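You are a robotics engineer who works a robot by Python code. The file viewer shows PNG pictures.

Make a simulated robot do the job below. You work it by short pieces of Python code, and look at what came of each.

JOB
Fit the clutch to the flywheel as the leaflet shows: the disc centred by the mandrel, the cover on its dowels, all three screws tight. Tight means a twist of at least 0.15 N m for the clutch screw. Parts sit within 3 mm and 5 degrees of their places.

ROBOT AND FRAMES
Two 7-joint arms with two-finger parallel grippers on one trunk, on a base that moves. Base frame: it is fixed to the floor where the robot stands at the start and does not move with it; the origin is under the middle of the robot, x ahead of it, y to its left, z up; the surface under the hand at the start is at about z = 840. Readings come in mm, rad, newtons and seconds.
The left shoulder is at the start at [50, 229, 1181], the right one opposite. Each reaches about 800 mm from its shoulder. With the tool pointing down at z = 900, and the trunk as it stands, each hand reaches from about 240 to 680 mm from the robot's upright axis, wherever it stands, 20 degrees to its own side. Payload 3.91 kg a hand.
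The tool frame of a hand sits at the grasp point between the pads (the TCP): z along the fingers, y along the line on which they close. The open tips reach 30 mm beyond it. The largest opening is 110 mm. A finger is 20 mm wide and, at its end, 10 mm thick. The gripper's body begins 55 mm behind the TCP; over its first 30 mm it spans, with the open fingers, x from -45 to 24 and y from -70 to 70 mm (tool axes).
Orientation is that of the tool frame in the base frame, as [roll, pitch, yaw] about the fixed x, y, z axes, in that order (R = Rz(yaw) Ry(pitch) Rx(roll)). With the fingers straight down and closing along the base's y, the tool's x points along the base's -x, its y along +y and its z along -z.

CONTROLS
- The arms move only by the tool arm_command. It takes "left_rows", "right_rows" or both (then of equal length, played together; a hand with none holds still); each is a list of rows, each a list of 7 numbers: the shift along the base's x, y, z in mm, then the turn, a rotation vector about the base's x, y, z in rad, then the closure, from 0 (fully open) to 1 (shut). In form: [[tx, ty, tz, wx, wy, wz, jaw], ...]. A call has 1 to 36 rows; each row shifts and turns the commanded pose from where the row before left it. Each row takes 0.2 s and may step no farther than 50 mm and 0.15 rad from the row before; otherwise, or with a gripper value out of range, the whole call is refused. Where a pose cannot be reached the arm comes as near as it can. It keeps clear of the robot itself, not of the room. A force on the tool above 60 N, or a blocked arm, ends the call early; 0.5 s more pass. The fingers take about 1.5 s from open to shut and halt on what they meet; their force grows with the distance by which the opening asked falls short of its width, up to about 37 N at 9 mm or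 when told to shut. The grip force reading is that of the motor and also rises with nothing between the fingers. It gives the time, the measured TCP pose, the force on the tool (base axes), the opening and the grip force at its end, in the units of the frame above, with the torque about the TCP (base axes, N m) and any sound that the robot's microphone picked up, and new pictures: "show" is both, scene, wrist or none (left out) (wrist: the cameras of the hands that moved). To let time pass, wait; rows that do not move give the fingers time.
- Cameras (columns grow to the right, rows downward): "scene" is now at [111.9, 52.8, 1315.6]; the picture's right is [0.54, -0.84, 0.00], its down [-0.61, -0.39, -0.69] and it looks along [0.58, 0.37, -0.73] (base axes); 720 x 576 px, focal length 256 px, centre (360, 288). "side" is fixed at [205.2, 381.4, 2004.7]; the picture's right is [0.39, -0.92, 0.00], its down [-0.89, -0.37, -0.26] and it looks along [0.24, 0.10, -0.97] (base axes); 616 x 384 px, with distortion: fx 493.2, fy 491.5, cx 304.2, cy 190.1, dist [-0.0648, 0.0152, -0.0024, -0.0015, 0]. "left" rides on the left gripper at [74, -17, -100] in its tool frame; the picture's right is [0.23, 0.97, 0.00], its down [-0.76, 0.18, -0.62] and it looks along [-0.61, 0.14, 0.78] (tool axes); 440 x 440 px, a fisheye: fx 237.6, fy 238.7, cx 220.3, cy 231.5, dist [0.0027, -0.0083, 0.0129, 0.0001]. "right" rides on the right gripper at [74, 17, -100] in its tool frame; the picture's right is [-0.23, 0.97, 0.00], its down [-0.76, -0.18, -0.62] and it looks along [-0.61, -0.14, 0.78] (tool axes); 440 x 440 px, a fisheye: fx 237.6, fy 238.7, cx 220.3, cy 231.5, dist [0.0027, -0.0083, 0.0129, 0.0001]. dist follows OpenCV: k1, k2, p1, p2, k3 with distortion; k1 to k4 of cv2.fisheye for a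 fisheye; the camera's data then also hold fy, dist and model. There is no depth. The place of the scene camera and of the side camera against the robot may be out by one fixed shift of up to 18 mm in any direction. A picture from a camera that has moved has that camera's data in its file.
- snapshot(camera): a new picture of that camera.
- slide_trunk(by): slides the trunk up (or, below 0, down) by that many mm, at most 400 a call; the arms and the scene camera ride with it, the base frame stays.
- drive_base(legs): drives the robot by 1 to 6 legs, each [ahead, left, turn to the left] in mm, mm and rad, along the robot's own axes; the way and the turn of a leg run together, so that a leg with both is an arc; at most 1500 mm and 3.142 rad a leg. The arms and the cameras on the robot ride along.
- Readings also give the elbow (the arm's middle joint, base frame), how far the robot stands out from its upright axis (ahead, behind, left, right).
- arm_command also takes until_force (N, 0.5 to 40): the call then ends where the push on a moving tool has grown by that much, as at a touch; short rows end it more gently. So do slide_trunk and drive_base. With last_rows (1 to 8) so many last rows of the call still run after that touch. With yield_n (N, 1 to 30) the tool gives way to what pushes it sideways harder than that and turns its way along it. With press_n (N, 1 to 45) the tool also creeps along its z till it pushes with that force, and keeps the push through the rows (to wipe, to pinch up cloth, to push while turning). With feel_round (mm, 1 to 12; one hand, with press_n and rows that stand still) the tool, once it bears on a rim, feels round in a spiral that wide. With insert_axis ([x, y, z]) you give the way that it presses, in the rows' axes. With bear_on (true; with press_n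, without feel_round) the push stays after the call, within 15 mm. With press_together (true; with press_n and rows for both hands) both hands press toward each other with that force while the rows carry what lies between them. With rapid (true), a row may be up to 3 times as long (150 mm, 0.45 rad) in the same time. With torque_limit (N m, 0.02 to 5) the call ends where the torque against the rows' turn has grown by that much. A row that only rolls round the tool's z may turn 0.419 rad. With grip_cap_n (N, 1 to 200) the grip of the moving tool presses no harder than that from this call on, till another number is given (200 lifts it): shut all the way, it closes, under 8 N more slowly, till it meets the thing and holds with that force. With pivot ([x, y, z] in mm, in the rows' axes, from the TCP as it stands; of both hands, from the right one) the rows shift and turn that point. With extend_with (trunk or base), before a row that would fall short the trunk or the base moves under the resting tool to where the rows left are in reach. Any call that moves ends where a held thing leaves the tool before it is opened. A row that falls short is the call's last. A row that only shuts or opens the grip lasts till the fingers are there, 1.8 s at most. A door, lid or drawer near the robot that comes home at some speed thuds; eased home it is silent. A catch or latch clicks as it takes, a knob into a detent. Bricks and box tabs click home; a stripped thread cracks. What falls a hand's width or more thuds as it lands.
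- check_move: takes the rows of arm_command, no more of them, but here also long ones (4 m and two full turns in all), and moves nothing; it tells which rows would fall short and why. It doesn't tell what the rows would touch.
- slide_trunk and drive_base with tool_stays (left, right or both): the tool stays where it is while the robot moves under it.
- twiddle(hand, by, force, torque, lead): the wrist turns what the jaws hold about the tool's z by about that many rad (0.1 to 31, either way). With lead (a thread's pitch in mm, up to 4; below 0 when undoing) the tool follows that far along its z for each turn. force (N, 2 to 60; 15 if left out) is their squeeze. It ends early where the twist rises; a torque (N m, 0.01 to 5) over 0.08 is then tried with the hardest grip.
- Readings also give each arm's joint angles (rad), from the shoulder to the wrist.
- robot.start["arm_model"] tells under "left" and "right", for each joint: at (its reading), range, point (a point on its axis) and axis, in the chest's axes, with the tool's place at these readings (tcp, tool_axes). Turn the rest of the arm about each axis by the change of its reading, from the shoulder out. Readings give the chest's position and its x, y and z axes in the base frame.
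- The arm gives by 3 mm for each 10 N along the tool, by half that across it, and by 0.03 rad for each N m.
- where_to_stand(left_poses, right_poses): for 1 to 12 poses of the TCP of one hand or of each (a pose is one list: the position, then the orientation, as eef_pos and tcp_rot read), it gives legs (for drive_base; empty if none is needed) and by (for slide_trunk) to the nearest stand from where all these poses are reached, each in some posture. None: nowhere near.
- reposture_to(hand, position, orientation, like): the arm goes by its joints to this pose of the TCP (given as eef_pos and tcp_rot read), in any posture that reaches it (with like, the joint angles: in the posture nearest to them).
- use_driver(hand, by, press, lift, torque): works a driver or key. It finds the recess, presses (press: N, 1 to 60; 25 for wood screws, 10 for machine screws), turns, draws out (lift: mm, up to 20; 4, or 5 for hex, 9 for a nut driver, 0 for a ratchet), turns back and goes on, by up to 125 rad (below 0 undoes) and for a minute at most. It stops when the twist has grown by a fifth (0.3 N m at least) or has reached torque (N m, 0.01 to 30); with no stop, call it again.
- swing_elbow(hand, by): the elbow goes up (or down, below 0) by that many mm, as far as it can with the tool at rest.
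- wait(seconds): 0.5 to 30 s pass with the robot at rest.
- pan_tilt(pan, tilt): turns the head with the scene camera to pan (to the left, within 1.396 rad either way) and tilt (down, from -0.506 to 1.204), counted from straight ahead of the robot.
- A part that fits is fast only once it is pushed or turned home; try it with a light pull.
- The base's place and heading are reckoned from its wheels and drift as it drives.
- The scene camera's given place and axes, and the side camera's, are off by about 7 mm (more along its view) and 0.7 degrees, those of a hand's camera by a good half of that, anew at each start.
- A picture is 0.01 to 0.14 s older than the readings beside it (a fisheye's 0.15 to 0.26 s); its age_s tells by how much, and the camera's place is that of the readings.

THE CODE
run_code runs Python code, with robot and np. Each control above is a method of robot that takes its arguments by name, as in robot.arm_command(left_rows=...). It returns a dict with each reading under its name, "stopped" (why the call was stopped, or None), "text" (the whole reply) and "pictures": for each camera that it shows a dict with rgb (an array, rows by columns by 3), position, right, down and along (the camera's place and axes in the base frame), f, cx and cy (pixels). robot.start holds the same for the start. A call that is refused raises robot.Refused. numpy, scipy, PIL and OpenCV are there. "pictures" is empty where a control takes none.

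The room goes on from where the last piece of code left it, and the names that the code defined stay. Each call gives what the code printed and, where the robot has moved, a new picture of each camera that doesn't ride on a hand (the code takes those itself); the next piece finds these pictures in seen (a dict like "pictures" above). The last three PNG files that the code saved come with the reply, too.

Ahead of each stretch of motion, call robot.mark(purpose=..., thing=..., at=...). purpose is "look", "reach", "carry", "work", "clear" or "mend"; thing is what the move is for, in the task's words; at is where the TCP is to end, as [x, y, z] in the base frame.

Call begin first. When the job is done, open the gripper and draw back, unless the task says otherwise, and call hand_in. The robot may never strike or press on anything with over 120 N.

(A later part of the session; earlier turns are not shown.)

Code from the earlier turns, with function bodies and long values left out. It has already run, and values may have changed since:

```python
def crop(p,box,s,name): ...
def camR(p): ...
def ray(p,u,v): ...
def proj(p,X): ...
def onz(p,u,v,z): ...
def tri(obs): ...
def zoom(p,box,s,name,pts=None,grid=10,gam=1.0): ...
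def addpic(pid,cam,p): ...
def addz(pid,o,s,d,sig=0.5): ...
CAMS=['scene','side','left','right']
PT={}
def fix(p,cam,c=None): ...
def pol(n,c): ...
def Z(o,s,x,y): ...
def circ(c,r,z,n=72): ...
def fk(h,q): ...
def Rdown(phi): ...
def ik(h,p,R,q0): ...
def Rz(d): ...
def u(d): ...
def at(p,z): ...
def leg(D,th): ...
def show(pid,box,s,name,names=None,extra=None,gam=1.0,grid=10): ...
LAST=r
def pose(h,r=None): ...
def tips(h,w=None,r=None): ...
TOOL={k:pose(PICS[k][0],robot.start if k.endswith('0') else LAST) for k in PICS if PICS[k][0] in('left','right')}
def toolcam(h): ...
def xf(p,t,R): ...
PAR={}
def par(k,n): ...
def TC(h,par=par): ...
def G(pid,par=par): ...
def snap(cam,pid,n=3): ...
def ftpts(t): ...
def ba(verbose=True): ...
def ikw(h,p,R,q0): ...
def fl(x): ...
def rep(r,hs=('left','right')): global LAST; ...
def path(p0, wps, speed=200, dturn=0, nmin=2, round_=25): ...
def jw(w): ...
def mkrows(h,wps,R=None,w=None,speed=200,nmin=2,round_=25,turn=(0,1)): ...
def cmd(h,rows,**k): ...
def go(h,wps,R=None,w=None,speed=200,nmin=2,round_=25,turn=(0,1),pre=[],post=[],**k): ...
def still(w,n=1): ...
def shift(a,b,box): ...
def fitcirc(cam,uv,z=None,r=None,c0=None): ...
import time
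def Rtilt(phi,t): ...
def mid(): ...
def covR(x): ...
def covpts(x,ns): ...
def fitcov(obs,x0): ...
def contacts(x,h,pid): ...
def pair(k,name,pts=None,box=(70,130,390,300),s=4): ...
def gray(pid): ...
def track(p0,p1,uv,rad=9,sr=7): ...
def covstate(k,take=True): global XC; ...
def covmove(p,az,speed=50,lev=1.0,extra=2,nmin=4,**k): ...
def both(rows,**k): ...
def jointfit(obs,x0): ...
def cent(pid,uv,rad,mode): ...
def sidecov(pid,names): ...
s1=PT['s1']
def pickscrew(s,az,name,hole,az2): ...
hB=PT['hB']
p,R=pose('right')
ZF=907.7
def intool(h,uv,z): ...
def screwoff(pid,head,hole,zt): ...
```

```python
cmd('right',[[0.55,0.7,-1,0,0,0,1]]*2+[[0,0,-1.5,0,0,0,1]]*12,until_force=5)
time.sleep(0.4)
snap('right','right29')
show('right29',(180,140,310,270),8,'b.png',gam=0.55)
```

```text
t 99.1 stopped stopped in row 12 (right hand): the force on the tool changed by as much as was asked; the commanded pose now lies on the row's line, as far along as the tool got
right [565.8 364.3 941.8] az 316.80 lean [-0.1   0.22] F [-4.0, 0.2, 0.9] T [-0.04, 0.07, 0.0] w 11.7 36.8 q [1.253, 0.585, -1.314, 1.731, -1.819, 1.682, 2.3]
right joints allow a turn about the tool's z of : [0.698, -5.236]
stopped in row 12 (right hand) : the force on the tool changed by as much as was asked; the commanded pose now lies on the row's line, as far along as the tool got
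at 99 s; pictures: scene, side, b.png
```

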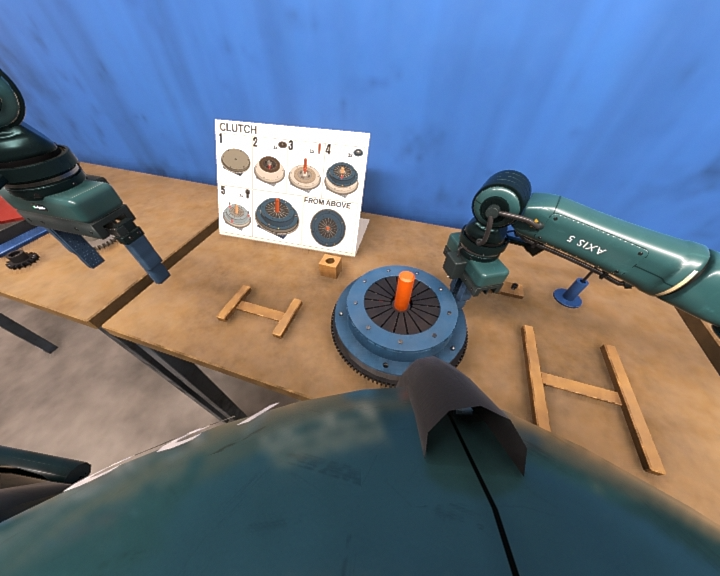

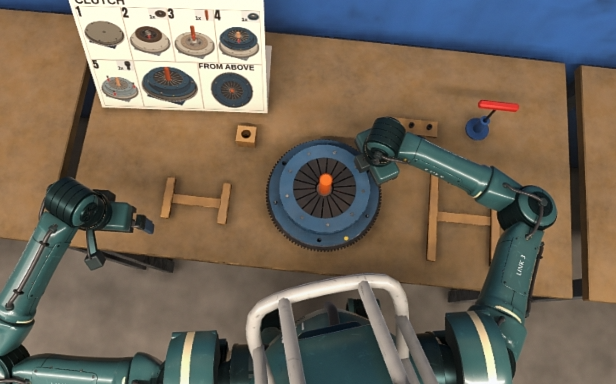

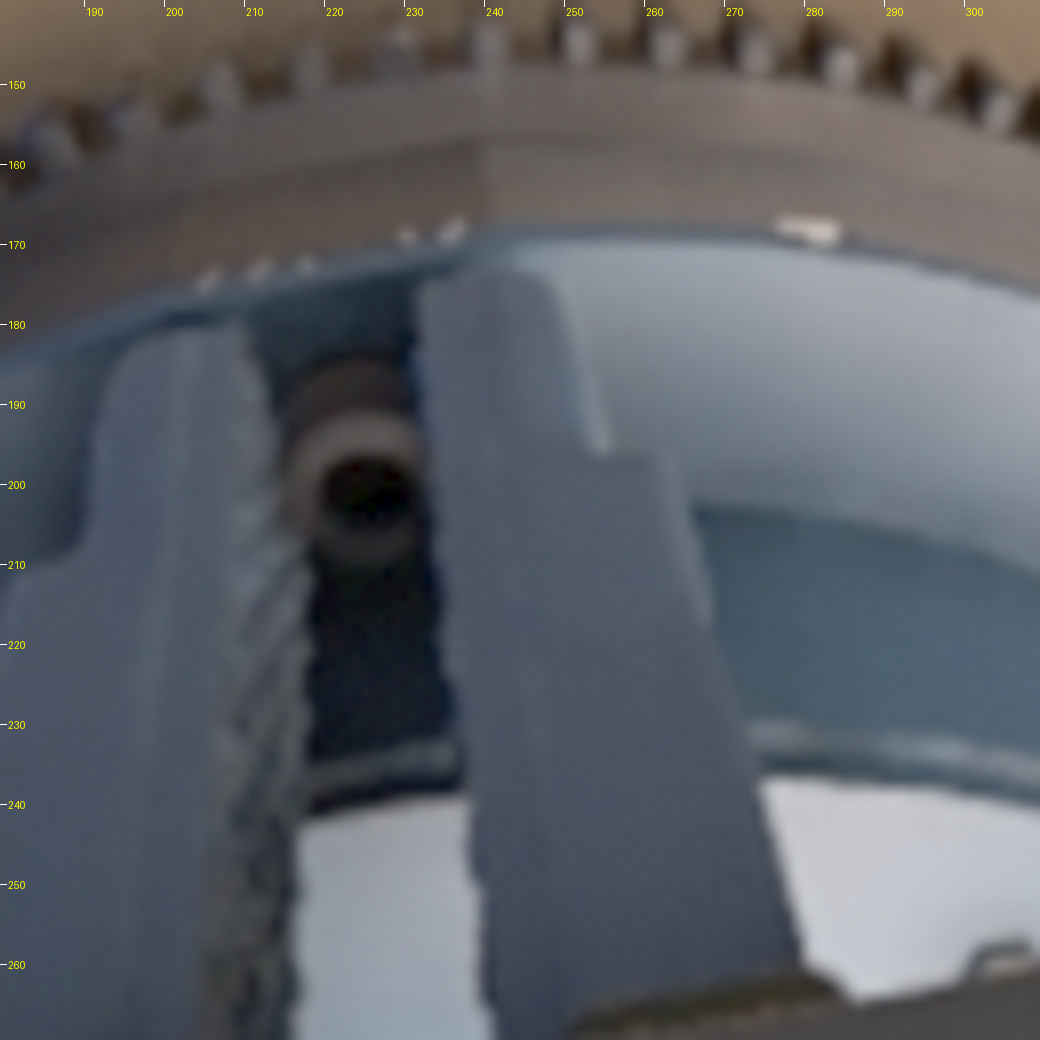

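```python
for a,b in[((1120,68),(643,87)),((1319,89),(907,108))]:
    print(tri([(G('side25'),*Z((255,90),5,*a)),(G('scene1'),*Z((390,210),6,*b))]))
robot.mark(purpose='clear',thing='first screw',at=fl(at(hB,990)))
cmd('right',[[-0.6,0,0,0,0,0,1]]+still(22))
robot.mark(purpose='reach',thing='second screw',at=fl(at(PT['s2'],884)))
p,R=pose('right'); s2=PT['s2']; t=s2+2*u(80)
rows=mkrows('right',[at(p+2*u(316.5),995),at(t,985),at(t,899)],Rdown(80),22,speed=150,round_=25,turn=(0.13,0.85))
cmd('right',rows+still(22,2))
snap('right','right30'); snap('scene','scene30'); snap('side','side30')
show('right30',(170,120,290,230),8,'a.png',['s2'],extra=circ(s2,6.5,s2[2],12),gam=0.6)
show('side30',(345,150,390,195),16,'b.png',extra=circ(hB,6.5,918.3,12),gam=0.6)
```

```text
(array([786.2 , 195.07, 982.22]), [array([-0.2, -0.1]), array([0.3, 0. ])])
(array([811.22, 107.99, 983.6 ]), [array([0., 0.]), array([-0., -0.])])
t 99.7 stopped None
right [566.  367.3 943.2] az 316.80 lean [-0.1   0.22] F [0.6, -0.6, -0.3] T [0.03, -0.04, 0.0] w 21.8 0.0 q [1.253, 0.583, -1.314, 1.728, -1.819, 1.682, 2.299]
right joints allow a turn about the tool's z of : [0.698, -5.236]
t 105.0 stopped None
right [735.5 310.8 897.3] az 79.93 lean [-0.21  0.33] F [1.3, -0.7, 0.7] T [0.0, 0.01, -0.01] w 21.8 0.0 q [1.312, 0.543, -1.395, 1.044, -1.777, 1.492, -0.459]
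left_mean force : [0.0, 0.08, -0.1]
right_mean force : [0.16, -0.1, -0.27]
right joints allow a turn about the tool's z of : [3.491, -2.443]
at 105 s; pictures: scene, side, a.png, b.png
```

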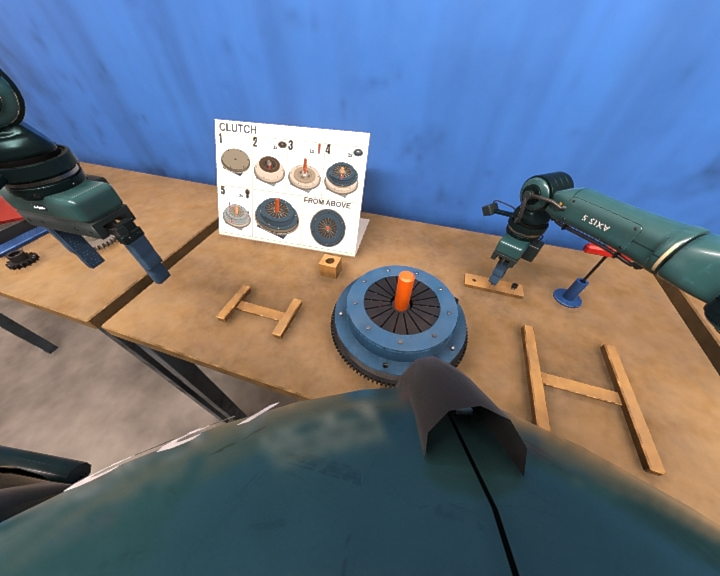

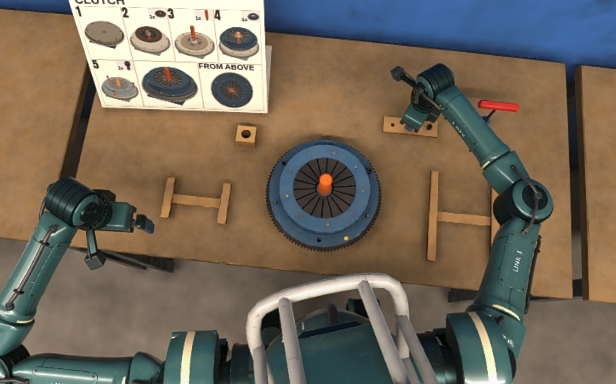

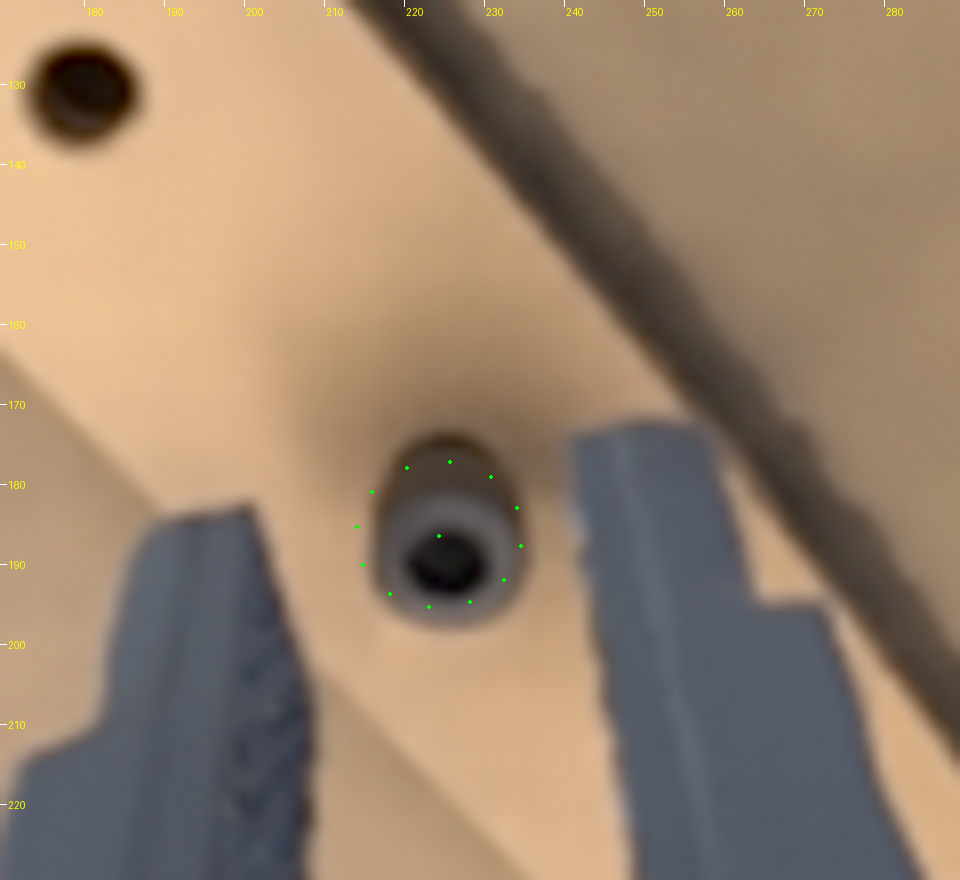

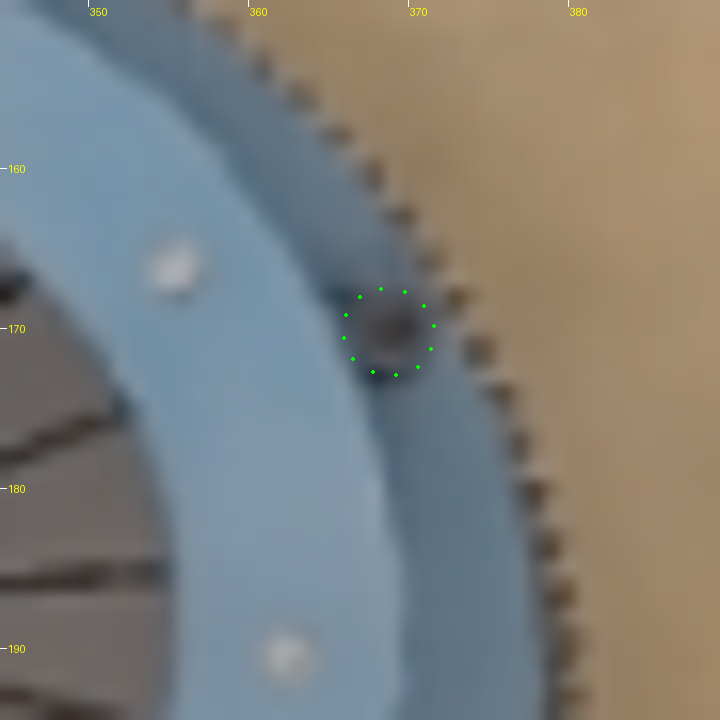

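```python
s=onz(G('right30'),*Z((170,120),8,446,565),860.9); print(s,s2)
hC=PT['hC']
p=pickscrew(s,80,'second screw',hC,76.5)
cmd('right',[[0,0,z,0,0,0,1] for z in(2,4,6,8)])
if LAST['stopped'] is None:
    t=hC+2.5*u(76.5); p,R=pose('right')
    go('right',[at(p,945),[640,480,995],at(t+5*u(76.5),990),at(t,957)],Rdown(76.5),0,speed=160,round_=30,post=still(0,2))
snap('right','right31')
p,R=pose('right')
show('right31',(150,120,310,280),7,'b.png',extra=np.vstack([circ(hC,4.5,ZF,12),circ(p+R@[-2,0,0],6.5,p[2]-22.5,16)]),gam=0.6)
```

```text
[734.9  308.14 860.9 ] [735.4  310.75 860.93]
t 105.8 stopped None
right [734.1 310.9 883.2] az 79.81 lean [ 0.12 -0.2 ] F [0.4, 0.4, 0.3] T [-0.03, 0.01, 0.02] w 18.8 0.1 q [1.292, 0.538, -1.405, 1.035, -1.791, 1.468, -0.459]
right joints allow a turn about the tool's z of : [3.491, -2.443]
t 106.6 stopped None
right [734.1 311.  883.2] az 79.93 lean [ 0.12 -0.2 ] F [0.5, 0.5, 0.5] T [0.01, -0.01, -0.05] w 11.8 37.2 q [1.292, 0.538, -1.405, 1.035, -1.791, 1.468, -0.459]
left_mean force : [0.01, 0.14, -0.07]
right_mean force : [0.36, 0.07, 0.24]
right joints allow a turn about the tool's z of : [3.491, -2.443]
screw in tool [-2.61  1.23 22.31]
t 107.8 stopped None
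right [735.3 310.6 904.8] az 79.93 lean [ 0.14 -0.08] F [-0.3, -0.4, -0.1] T [0.04, 0.0, -0.01] w 11.8 36.8 q [1.323, 0.548, -1.396, 1.059, -1.778, 1.506, -0.449]
right joints allow a turn about the tool's z of : [3.491, -2.443]
t 111.4 stopped None
right [509.4 555.7 955.2] az 76.38 lean [0.02 0.23] F [0.7, 0.1, -0.3] T [0.03, -0.03, -0.05] w 11.8 36.5 q [1.403, -0.037, -1.438, 1.143, -1.78, 1.623, 0.276]
left_mean force : [-0.1, 0.17, -0.12]
right_mean force : [-0.3, 0.15, -0.05]
right joints allow a turn about the tool's z of : [2.793, -3.142]
at 111 s; pictures: scene, side, b.png
```

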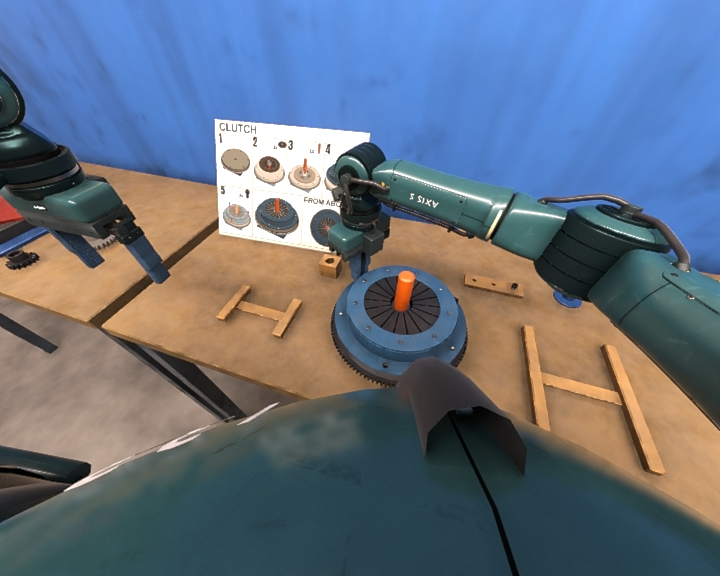

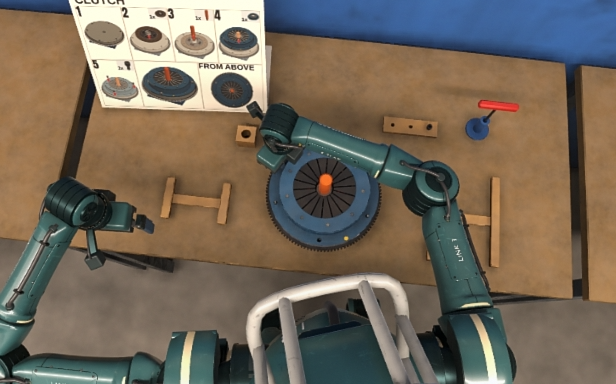

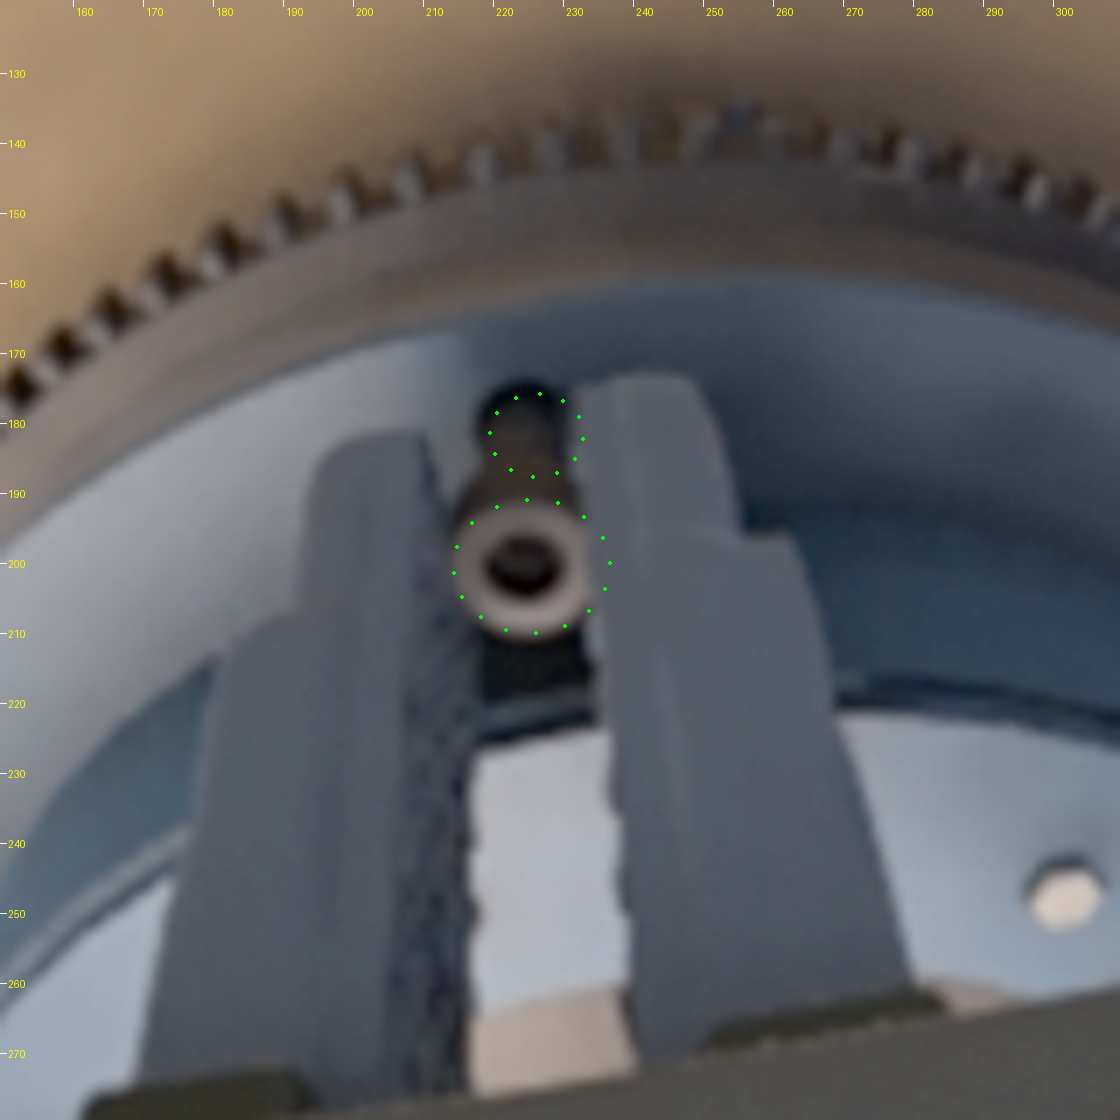

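```python
off=screwoff('right31',Z((150,120),7,523,568),Z((150,120),7,524,421),23)
off=off-0.3*u(76.5)
cmd('right',[[off[0]/2,off[1]/2,-0.8,0,0,0,1]]*2+[[0,0,-1.5,0,0,0,1]]*12,until_force=5)
time.sleep(0.4)
snap('right','right32')
show('right32',(180,140,310,270),6,'b.png',gam=0.55)
```

```text
head in tool [-2.26 -0.74 23.  ] hole [509.26 554.86 907.7 ] tip [508.17 553.85 912.19] off [ 1.09  1.01 -4.49] in tool [1.22 0.82 4.5 ]
t 113.9 stopped stopped in row 10 (right hand): the force on the tool changed by as much as was asked; the commanded pose now lies on the row's line, as far along as the tool got
right [509.  554.5 947.4] az 76.38 lean [0.02 0.23] F [-0.4, -1.1, 0.3] T [-0.02, 0.0, -0.04] w 11.8 37.1 q [1.393, -0.038, -1.447, 1.133, -1.787, 1.609, 0.271]
right joints allow a turn about the tool's z of : [2.793, -3.142]
stopped in row 10 (right hand) : the force on the tool changed by as much as was asked; the commanded pose now lies on the row's line, as far along as the tool got
at 114 s; pictures: scene, side, b.png
```

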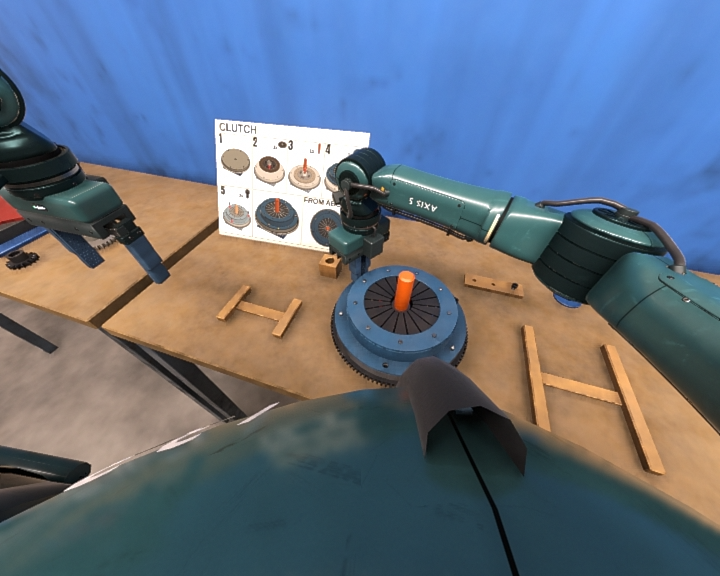

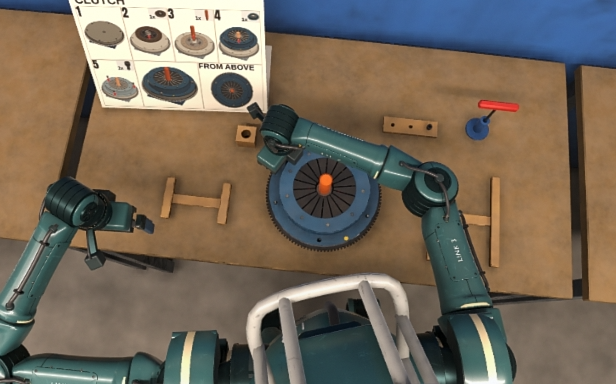

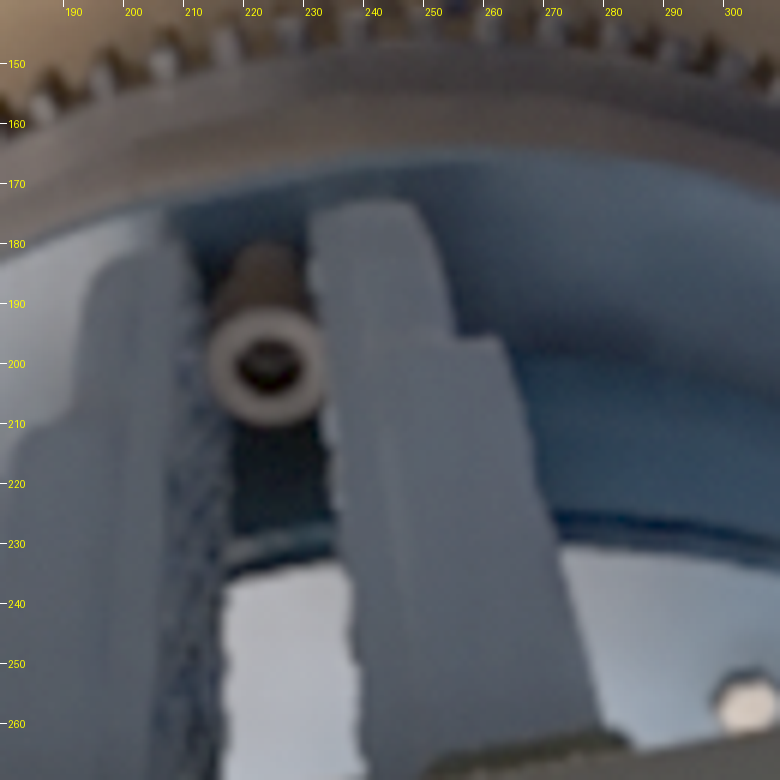

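```python
cmd('right',still(0,3),press_n=6,feel_round=2)
time.sleep(0.4)
snap('right','right32')
show('right32',(180,140,310,270),6,'b.png',gam=0.55)
```

```text
t 116.3 stopped stopped in row 3 (right hand): it sank and bears again, or is held from two sides; the commanded pose is now the measured one
right [509.5 554.3 942.3] az 76.32 lean [-0.3   0.13] F [-0.4, -0.1, -0.4] T [0.01, 0.02, 0.0] w 11.8 37.0 q [1.384, -0.037, -1.452, 1.133, -1.789, 1.602, 0.269]
left_mean force : [0.05, 0.07, -0.12]
right_mean force : [-1.19, -1.63, 3.65]
right joints allow a turn about the tool's z of : [2.793, -3.142]
the right tool went since the first touch : [-0.6, -0.9, -5.9]
stopped in row 3 (right hand) : it sank and bears again, or is held from two sides; the commanded pose is now the measured one
at 116 s; pictures: scene, side, b.png
```

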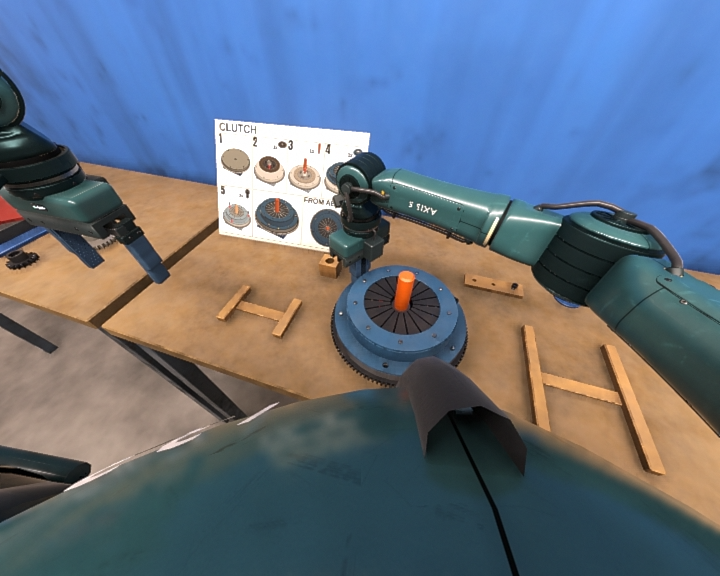

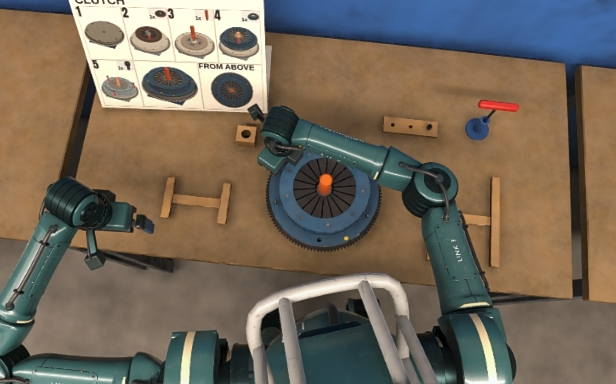

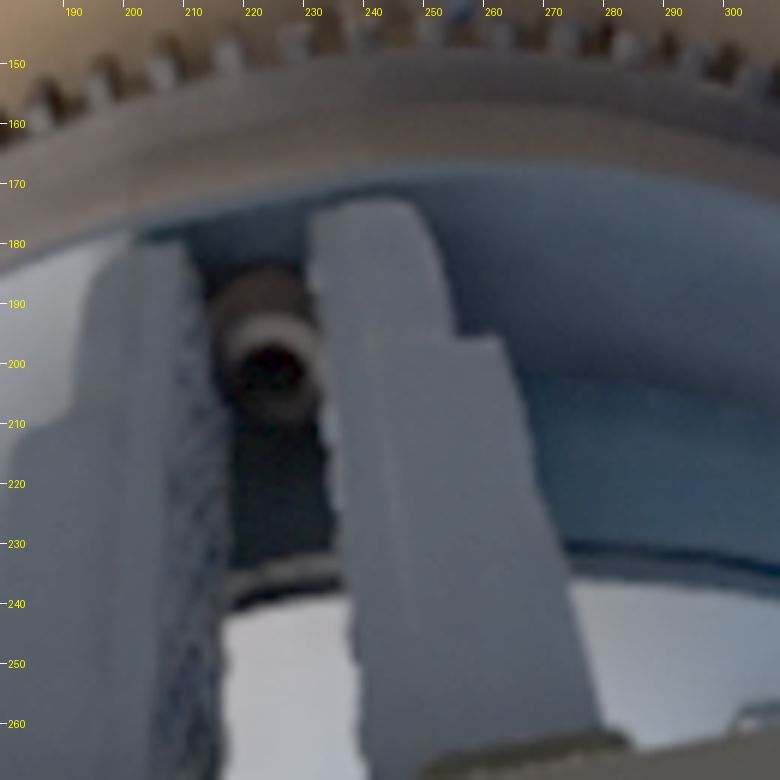

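```python
robot.mark(purpose='clear',thing='second screw',at=fl(at(hC,995)))
cmd('right',still(22))
s3=PT['s3']; robot.mark(purpose='reach',thing='third screw',at=fl(at(s3,884)))
p,R=pose('right'); t=s3+2*u(112)
go('right',[at(p+2*u(76.5),997),[640,480,997],at(t+3*u(112),945),at(t,899)],Rdown(112),22,speed=190,round_=28,turn=(0.13,0.85),post=still(22,2))
snap('right','right33'); snap('side','side33')
show('right33',(170,120,290,230),8,'a.png',['s3'],extra=circ(s3,6.5,s3[2],12),gam=0.6)
show('side33',(260,140,305,185),12,'b.png',extra=circ(hC,6.5,919,12),gam=0.6)
```

```text
t 116.8 stopped None
right [509.5 554.3 942.4] az 76.32 lean [-0.3   0.13] F [0.6, -0.8, 0.9] T [0.02, -0.01, -0.01] w 21.5 0.0 q [1.384, -0.037, -1.452, 1.133, -1.789, 1.602, 0.269]
left_mean force : [-0.03, -0.16, -0.33]
right_mean force : [0.03, 0.09, 0.03]
right joints allow a turn about the tool's z of : [2.793, -3.142]
t 120.3 stopped None
right [748.1 271.2 897.1] az 111.90 lean [-0.14 -0.06] F [0.5, 0.2, -0.4] T [0.02, -0.01, 0.02] w 21.5 0.1 q [1.33, 0.63, -1.438, 1.059, -1.735, 1.47, -1.079]
left_mean force : [-0.45, 0.38, 0.4]
right_mean force : [-0.32, 0.22, -0.25]
right joints allow a turn about the tool's z of : [4.014, -1.92]
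at 120 s; pictures: scene, side, a.png, b.png
```

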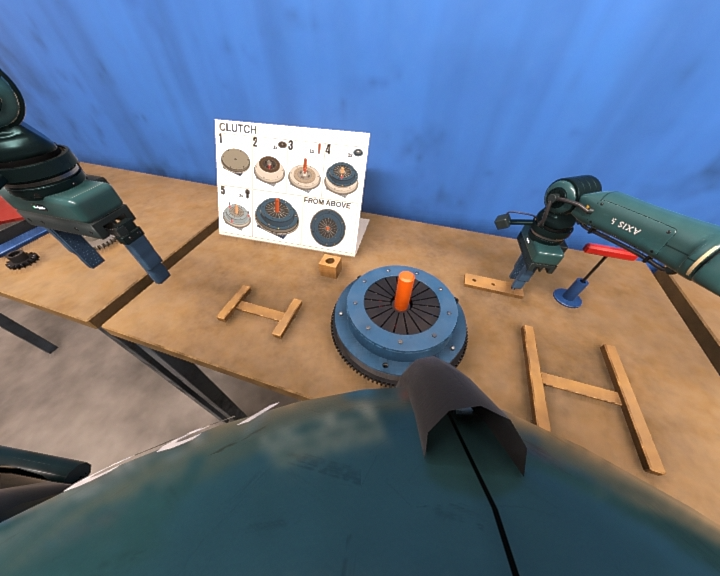

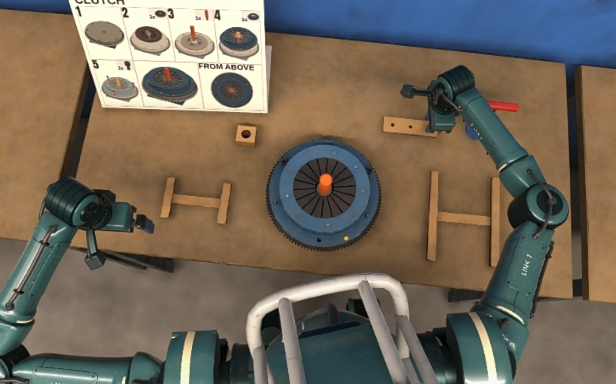

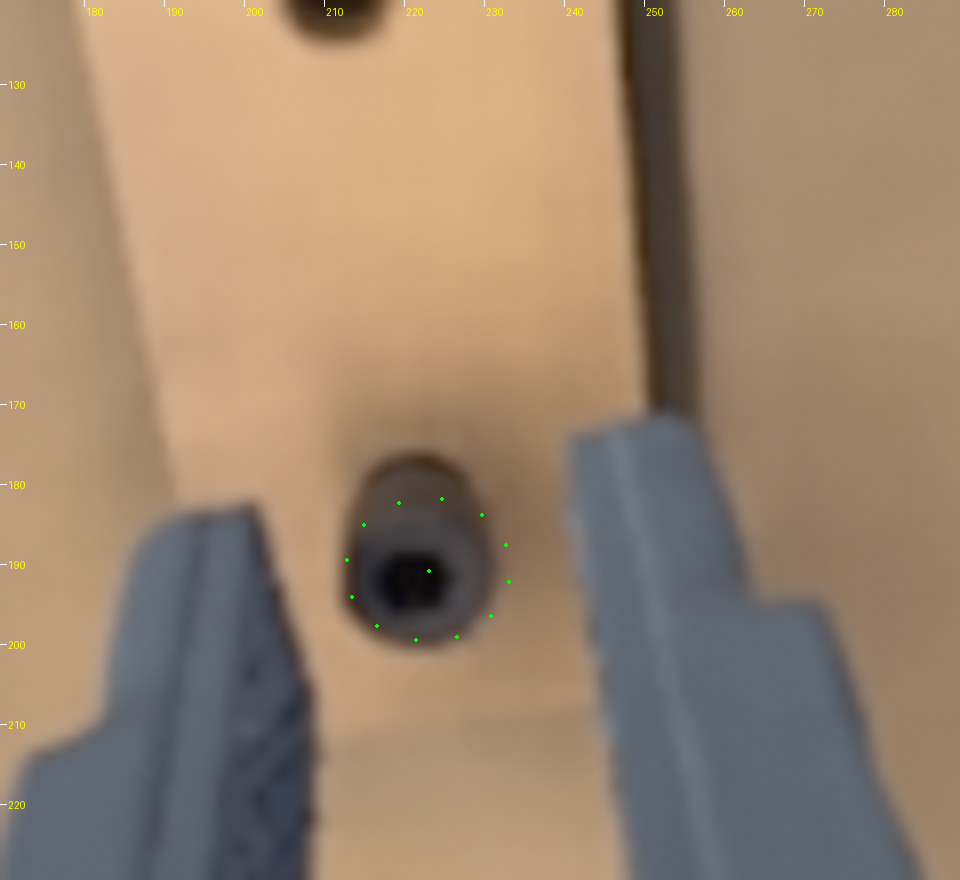

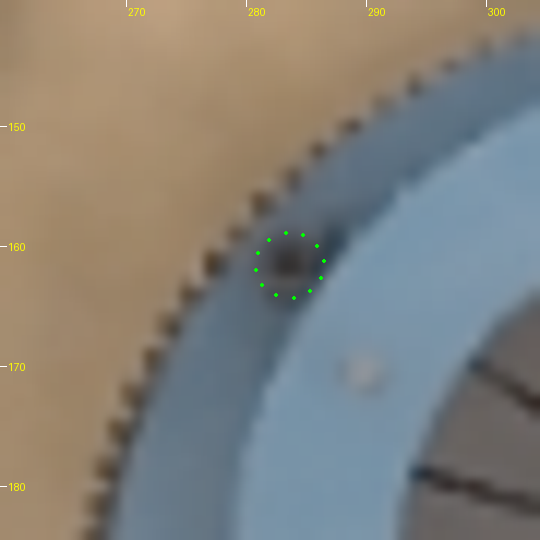

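```python
s=onz(G('right33'),*Z((170,120),8,416,582),860.9); print(s,s3)
hA=PT['hA']
p=pickscrew(s,112,'third screw',hA,196.5)
cmd('right',[[0,0,z,0,0,0,1] for z in(2,4,6,8)])
if LAST['stopped'] is None:
    t=hA+2.5*u(196.5); p,R=pose('right')
    rows=mkrows('right',[at(p+4*u(112),965),[470,310,1000],at(t+4*u(196.5),995),at(t,957)],Rdown(196.5),0,speed=170,round_=30,turn=(0.15,0.9))+still(0,2)
    ck=robot.check_move(right_rows=rows)['text']; print(ck)
    if ck.startswith('every'): cmd('right',rows)
snap('right','right34'); snap('scene','scene34')
p,R=pose('right')
M=np.vstack([circ(hA,4.5,ZF,12),circ(p+R@[-2,0,0],6.5,p[2]-22.5,16)])
show('right34',(150,120,310,280),7,'b.png',extra=M,gam=0.6)
```

```text
[747.02 266.69 860.9 ] [747.85 267.83 860.89]
t 121.2 stopped None
right [747.6 265.8 884. ] az 112.07 lean [0.24 0.1 ] F [0.3, 0.1, 0.2] T [0.04, 0.0, 0.01] w 21.5 0.1 q [1.307, 0.639, -1.443, 1.07, -1.744, 1.44, -1.08]
right joints allow a turn about the tool's z of : [4.014, -1.92]
t 121.9 stopped None
right [747.7 265.9 884.2] az 112.07 lean [0.24 0.1 ] F [-0.6, -0.1, 0.3] T [0.0, -0.01, -0.01] w 12.0 37.2 q [1.307, 0.637, -1.442, 1.068, -1.744, 1.44, -1.08]
left_mean force : [0.1, -0.12, 0.07]
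right_mean force : [-0.23, -0.06, -0.08]
right joints allow a turn about the tool's z of : [4.014, -1.92]
screw in tool [ 0.99 -0.44 23.3 ]
t 123.2 stopped None
right [746.4 267.6 905.2] az 112.07 lean [0.24 0.1 ] F [-0.9, 0.0, 0.0] T [-0.02, -0.03, -0.01] w 12.0 36.8 q [1.337, 0.651, -1.435, 1.098, -1.735, 1.478, -1.068]
right joints allow a turn about the tool's z of : [4.014, -1.92]
every row is in reach
t 127.1 stopped None
right [373.8 411.3 955.9] az 196.76 lean [-0.21  0.09] F [-0.1, 0.5, 0.6] T [-0.01, 0.01, 0.02] w 12.0 36.7 q [1.374, 0.29, -1.518, 2.072, -1.738, 1.653, -1.216]
left_mean force : [0.29, 0.16, -0.47]
right_mean force : [0.04, 0.24, -0.66]
right joints allow a turn about the tool's z of : [4.189, -1.745]
at 127 s; pictures: scene, side, b.png
```

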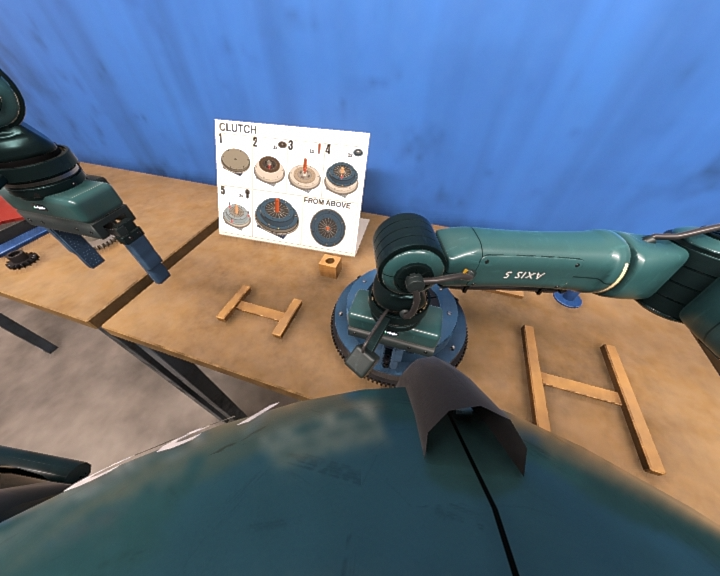

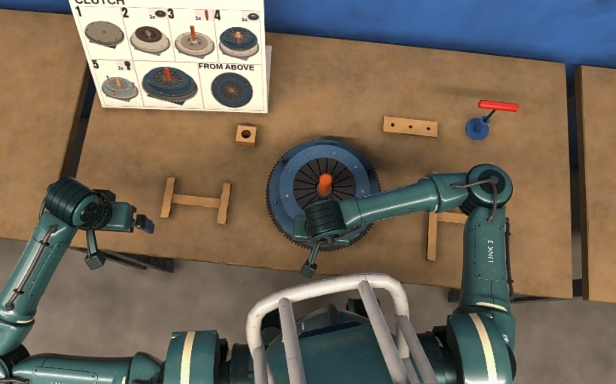

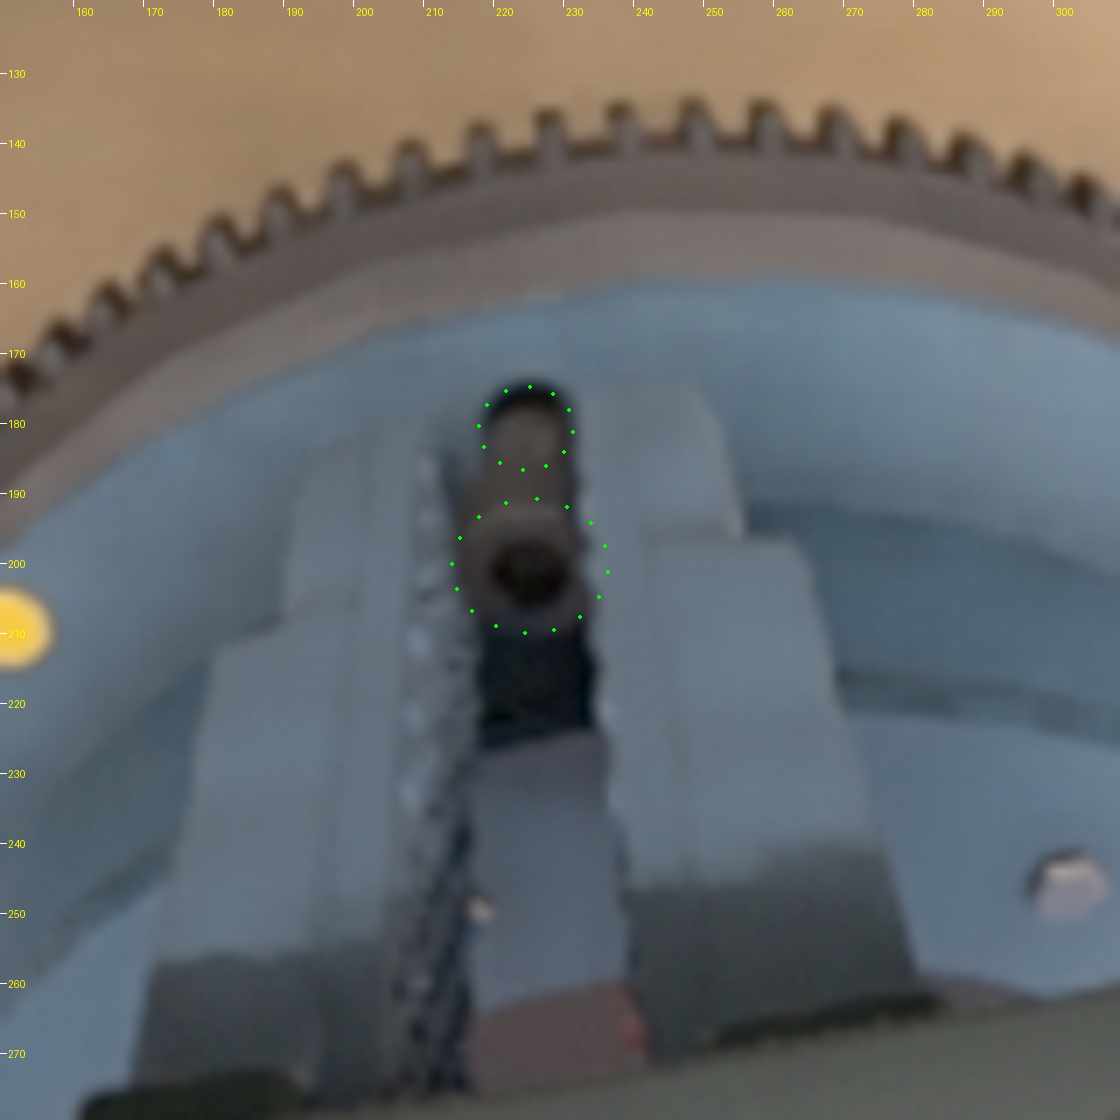

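```python
off=screwoff('right34',Z((150,120),7,529,572),Z((150,120),7,527,421),23.3)
off=off-0.9*u(196.5)
cmd('right',[[off[0]/2,off[1]/2,-0.8,0,0,0,1]]*2+[[0,0,-1.5,0,0,0,1]]*12,until_force=5)
if pose('right')[0][2]>944.5: cmd('right',still(0,3),press_n=6,feel_round=2)
time.sleep(0.4)
snap('right','right35')
show('right35',(180,140,310,270),6,'b.png',gam=0.55)
show('scene30',(545,235,650,320),10,'a.png',['hold'])
```

```text
head in tool [-2.94 -0.36 23.3 ] hole [374.93 412.09 907.7 ] tip [376.56 411.87 912.59] off [-1.63  0.22 -4.89] in tool [1.49 0.67 4.9 ]
t 130.1 stopped stopped in row 12 (right hand): the force on the tool changed by as much as was asked; the commanded pose now lies on the row's line, as far along as the tool got
right [373.9 411.8 942.9] az 196.76 lean [-0.12 -0.  ] F [1.3, -0.4, 0.6] T [-0.03, 0.0, 0.01] w 11.9 37.7 q [1.353, 0.29, -1.545, 2.063, -1.77, 1.635, -1.222]
right joints allow a turn about the tool's z of : [4.363, -1.745]
stopped in row 12 (right hand) : the force on the tool changed by as much as was asked; the commanded pose now lies on the row's line, as far along as the tool got
at 130 s; pictures: scene, side, b.png, a.png
```

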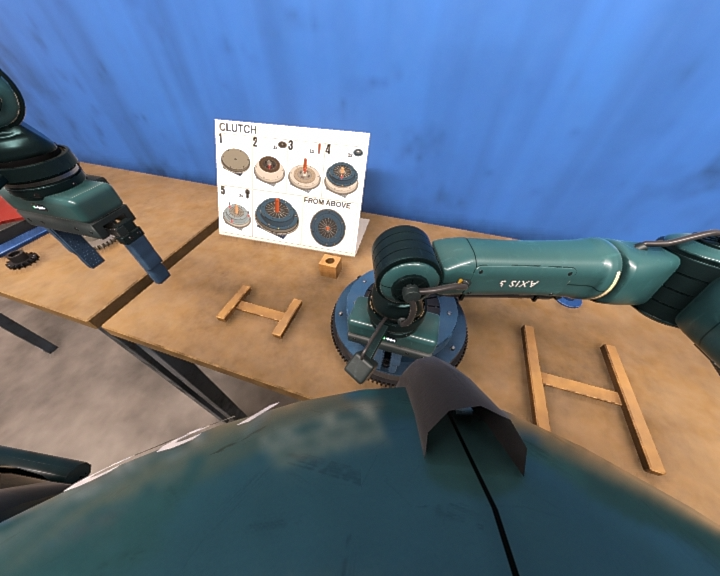

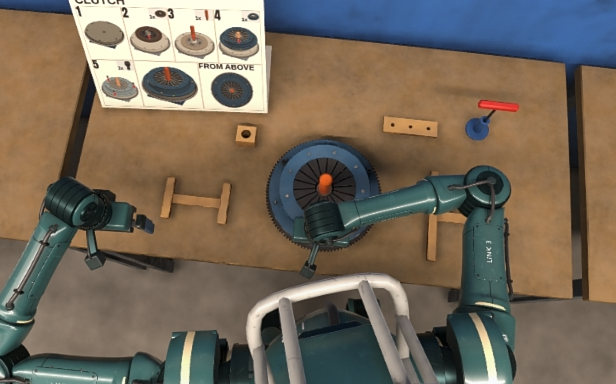

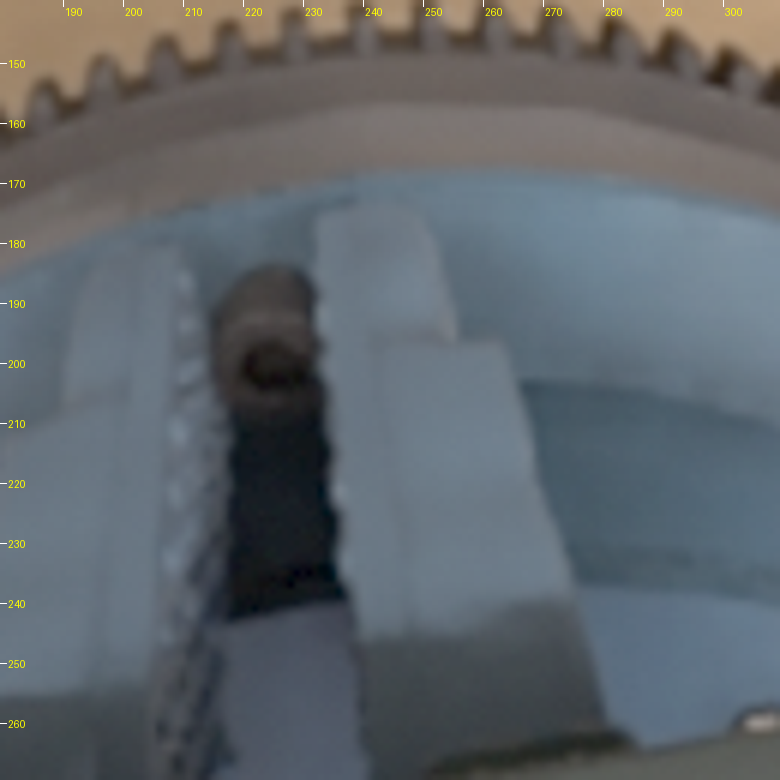

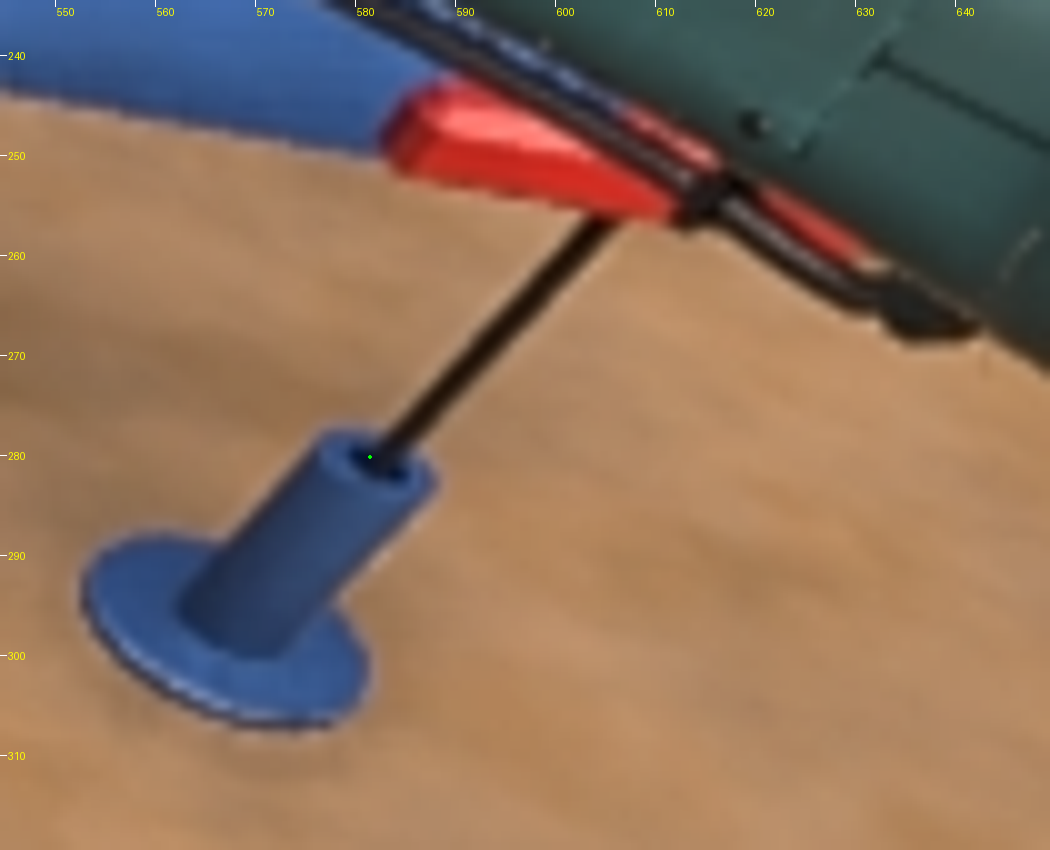

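```python
robot.mark(purpose='clear',thing='third screw',at=fl(at(hA,1000)))
cmd('right',still(22))
key=np.array([798.7,151.5,983]); robot.mark(purpose='reach',thing='hex key',at=fl(at(key,990)))
p,R=pose('right')
go('right',[at(p+2*u(196.5),1005),[470,300,1035],at(key,1055),at(key,1035)],Rdown(106),lambda f:22 if f<0.15 else 42,speed=220,round_=30,turn=(0.1,0.9),post=still(42,2))
for c in CAMS: snap(c,c+'36')
def box(c,az,l,w,h): return [c+x*l*u(az)+y*w*u(az+90)+[0,0,z*h] for x in(-1,-.5,0,.5,1) for y in(-1,1) for z in(-1,1)]
M=box(key,106,45,9,9)+[at(key,z) for z in range(843,975,10)]
show('right36',(140,90,310,270),6,'a.png',['hold'],extra=M,gam=0.8)
show('scene36',(545,215,660,320),10,'b.png',['hold'],extra=M)
```

```text
t 131.0 stopped None
right [372.9 413.5 942.2] az 196.76 lean [-0.12 -0.  ] F [0.5, 0.6, -0.2] T [-0.02, -0.03, 0.0] w 22.0 0.0 q [1.353, 0.286, -1.545, 2.061, -1.772, 1.635, -1.22]
left_mean force : [-0.26, 0.05, -0.1]
right_mean force : [0.57, -1.05, 0.01]
right joints allow a turn about the tool's z of : [4.363, -1.745]
t 134.7 stopped None
right [ 798.8  149.2 1035.6] az 105.83 lean [-0.1  -0.21] F [-0.9, 0.2, -0.3] T [-0.02, -0.02, 0.0] w 41.6 0.1 q [1.525, 0.796, -1.302, 0.937, -1.742, 1.745, -1.276]
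left_mean force : [0.17, 0.01, -0.18]
right_mean force : [-0.23, -0.03, -0.1]
right joints allow a turn about the tool's z of : [4.189, -1.745]
at 135 s; pictures: scene, side, a.png, b.png
```

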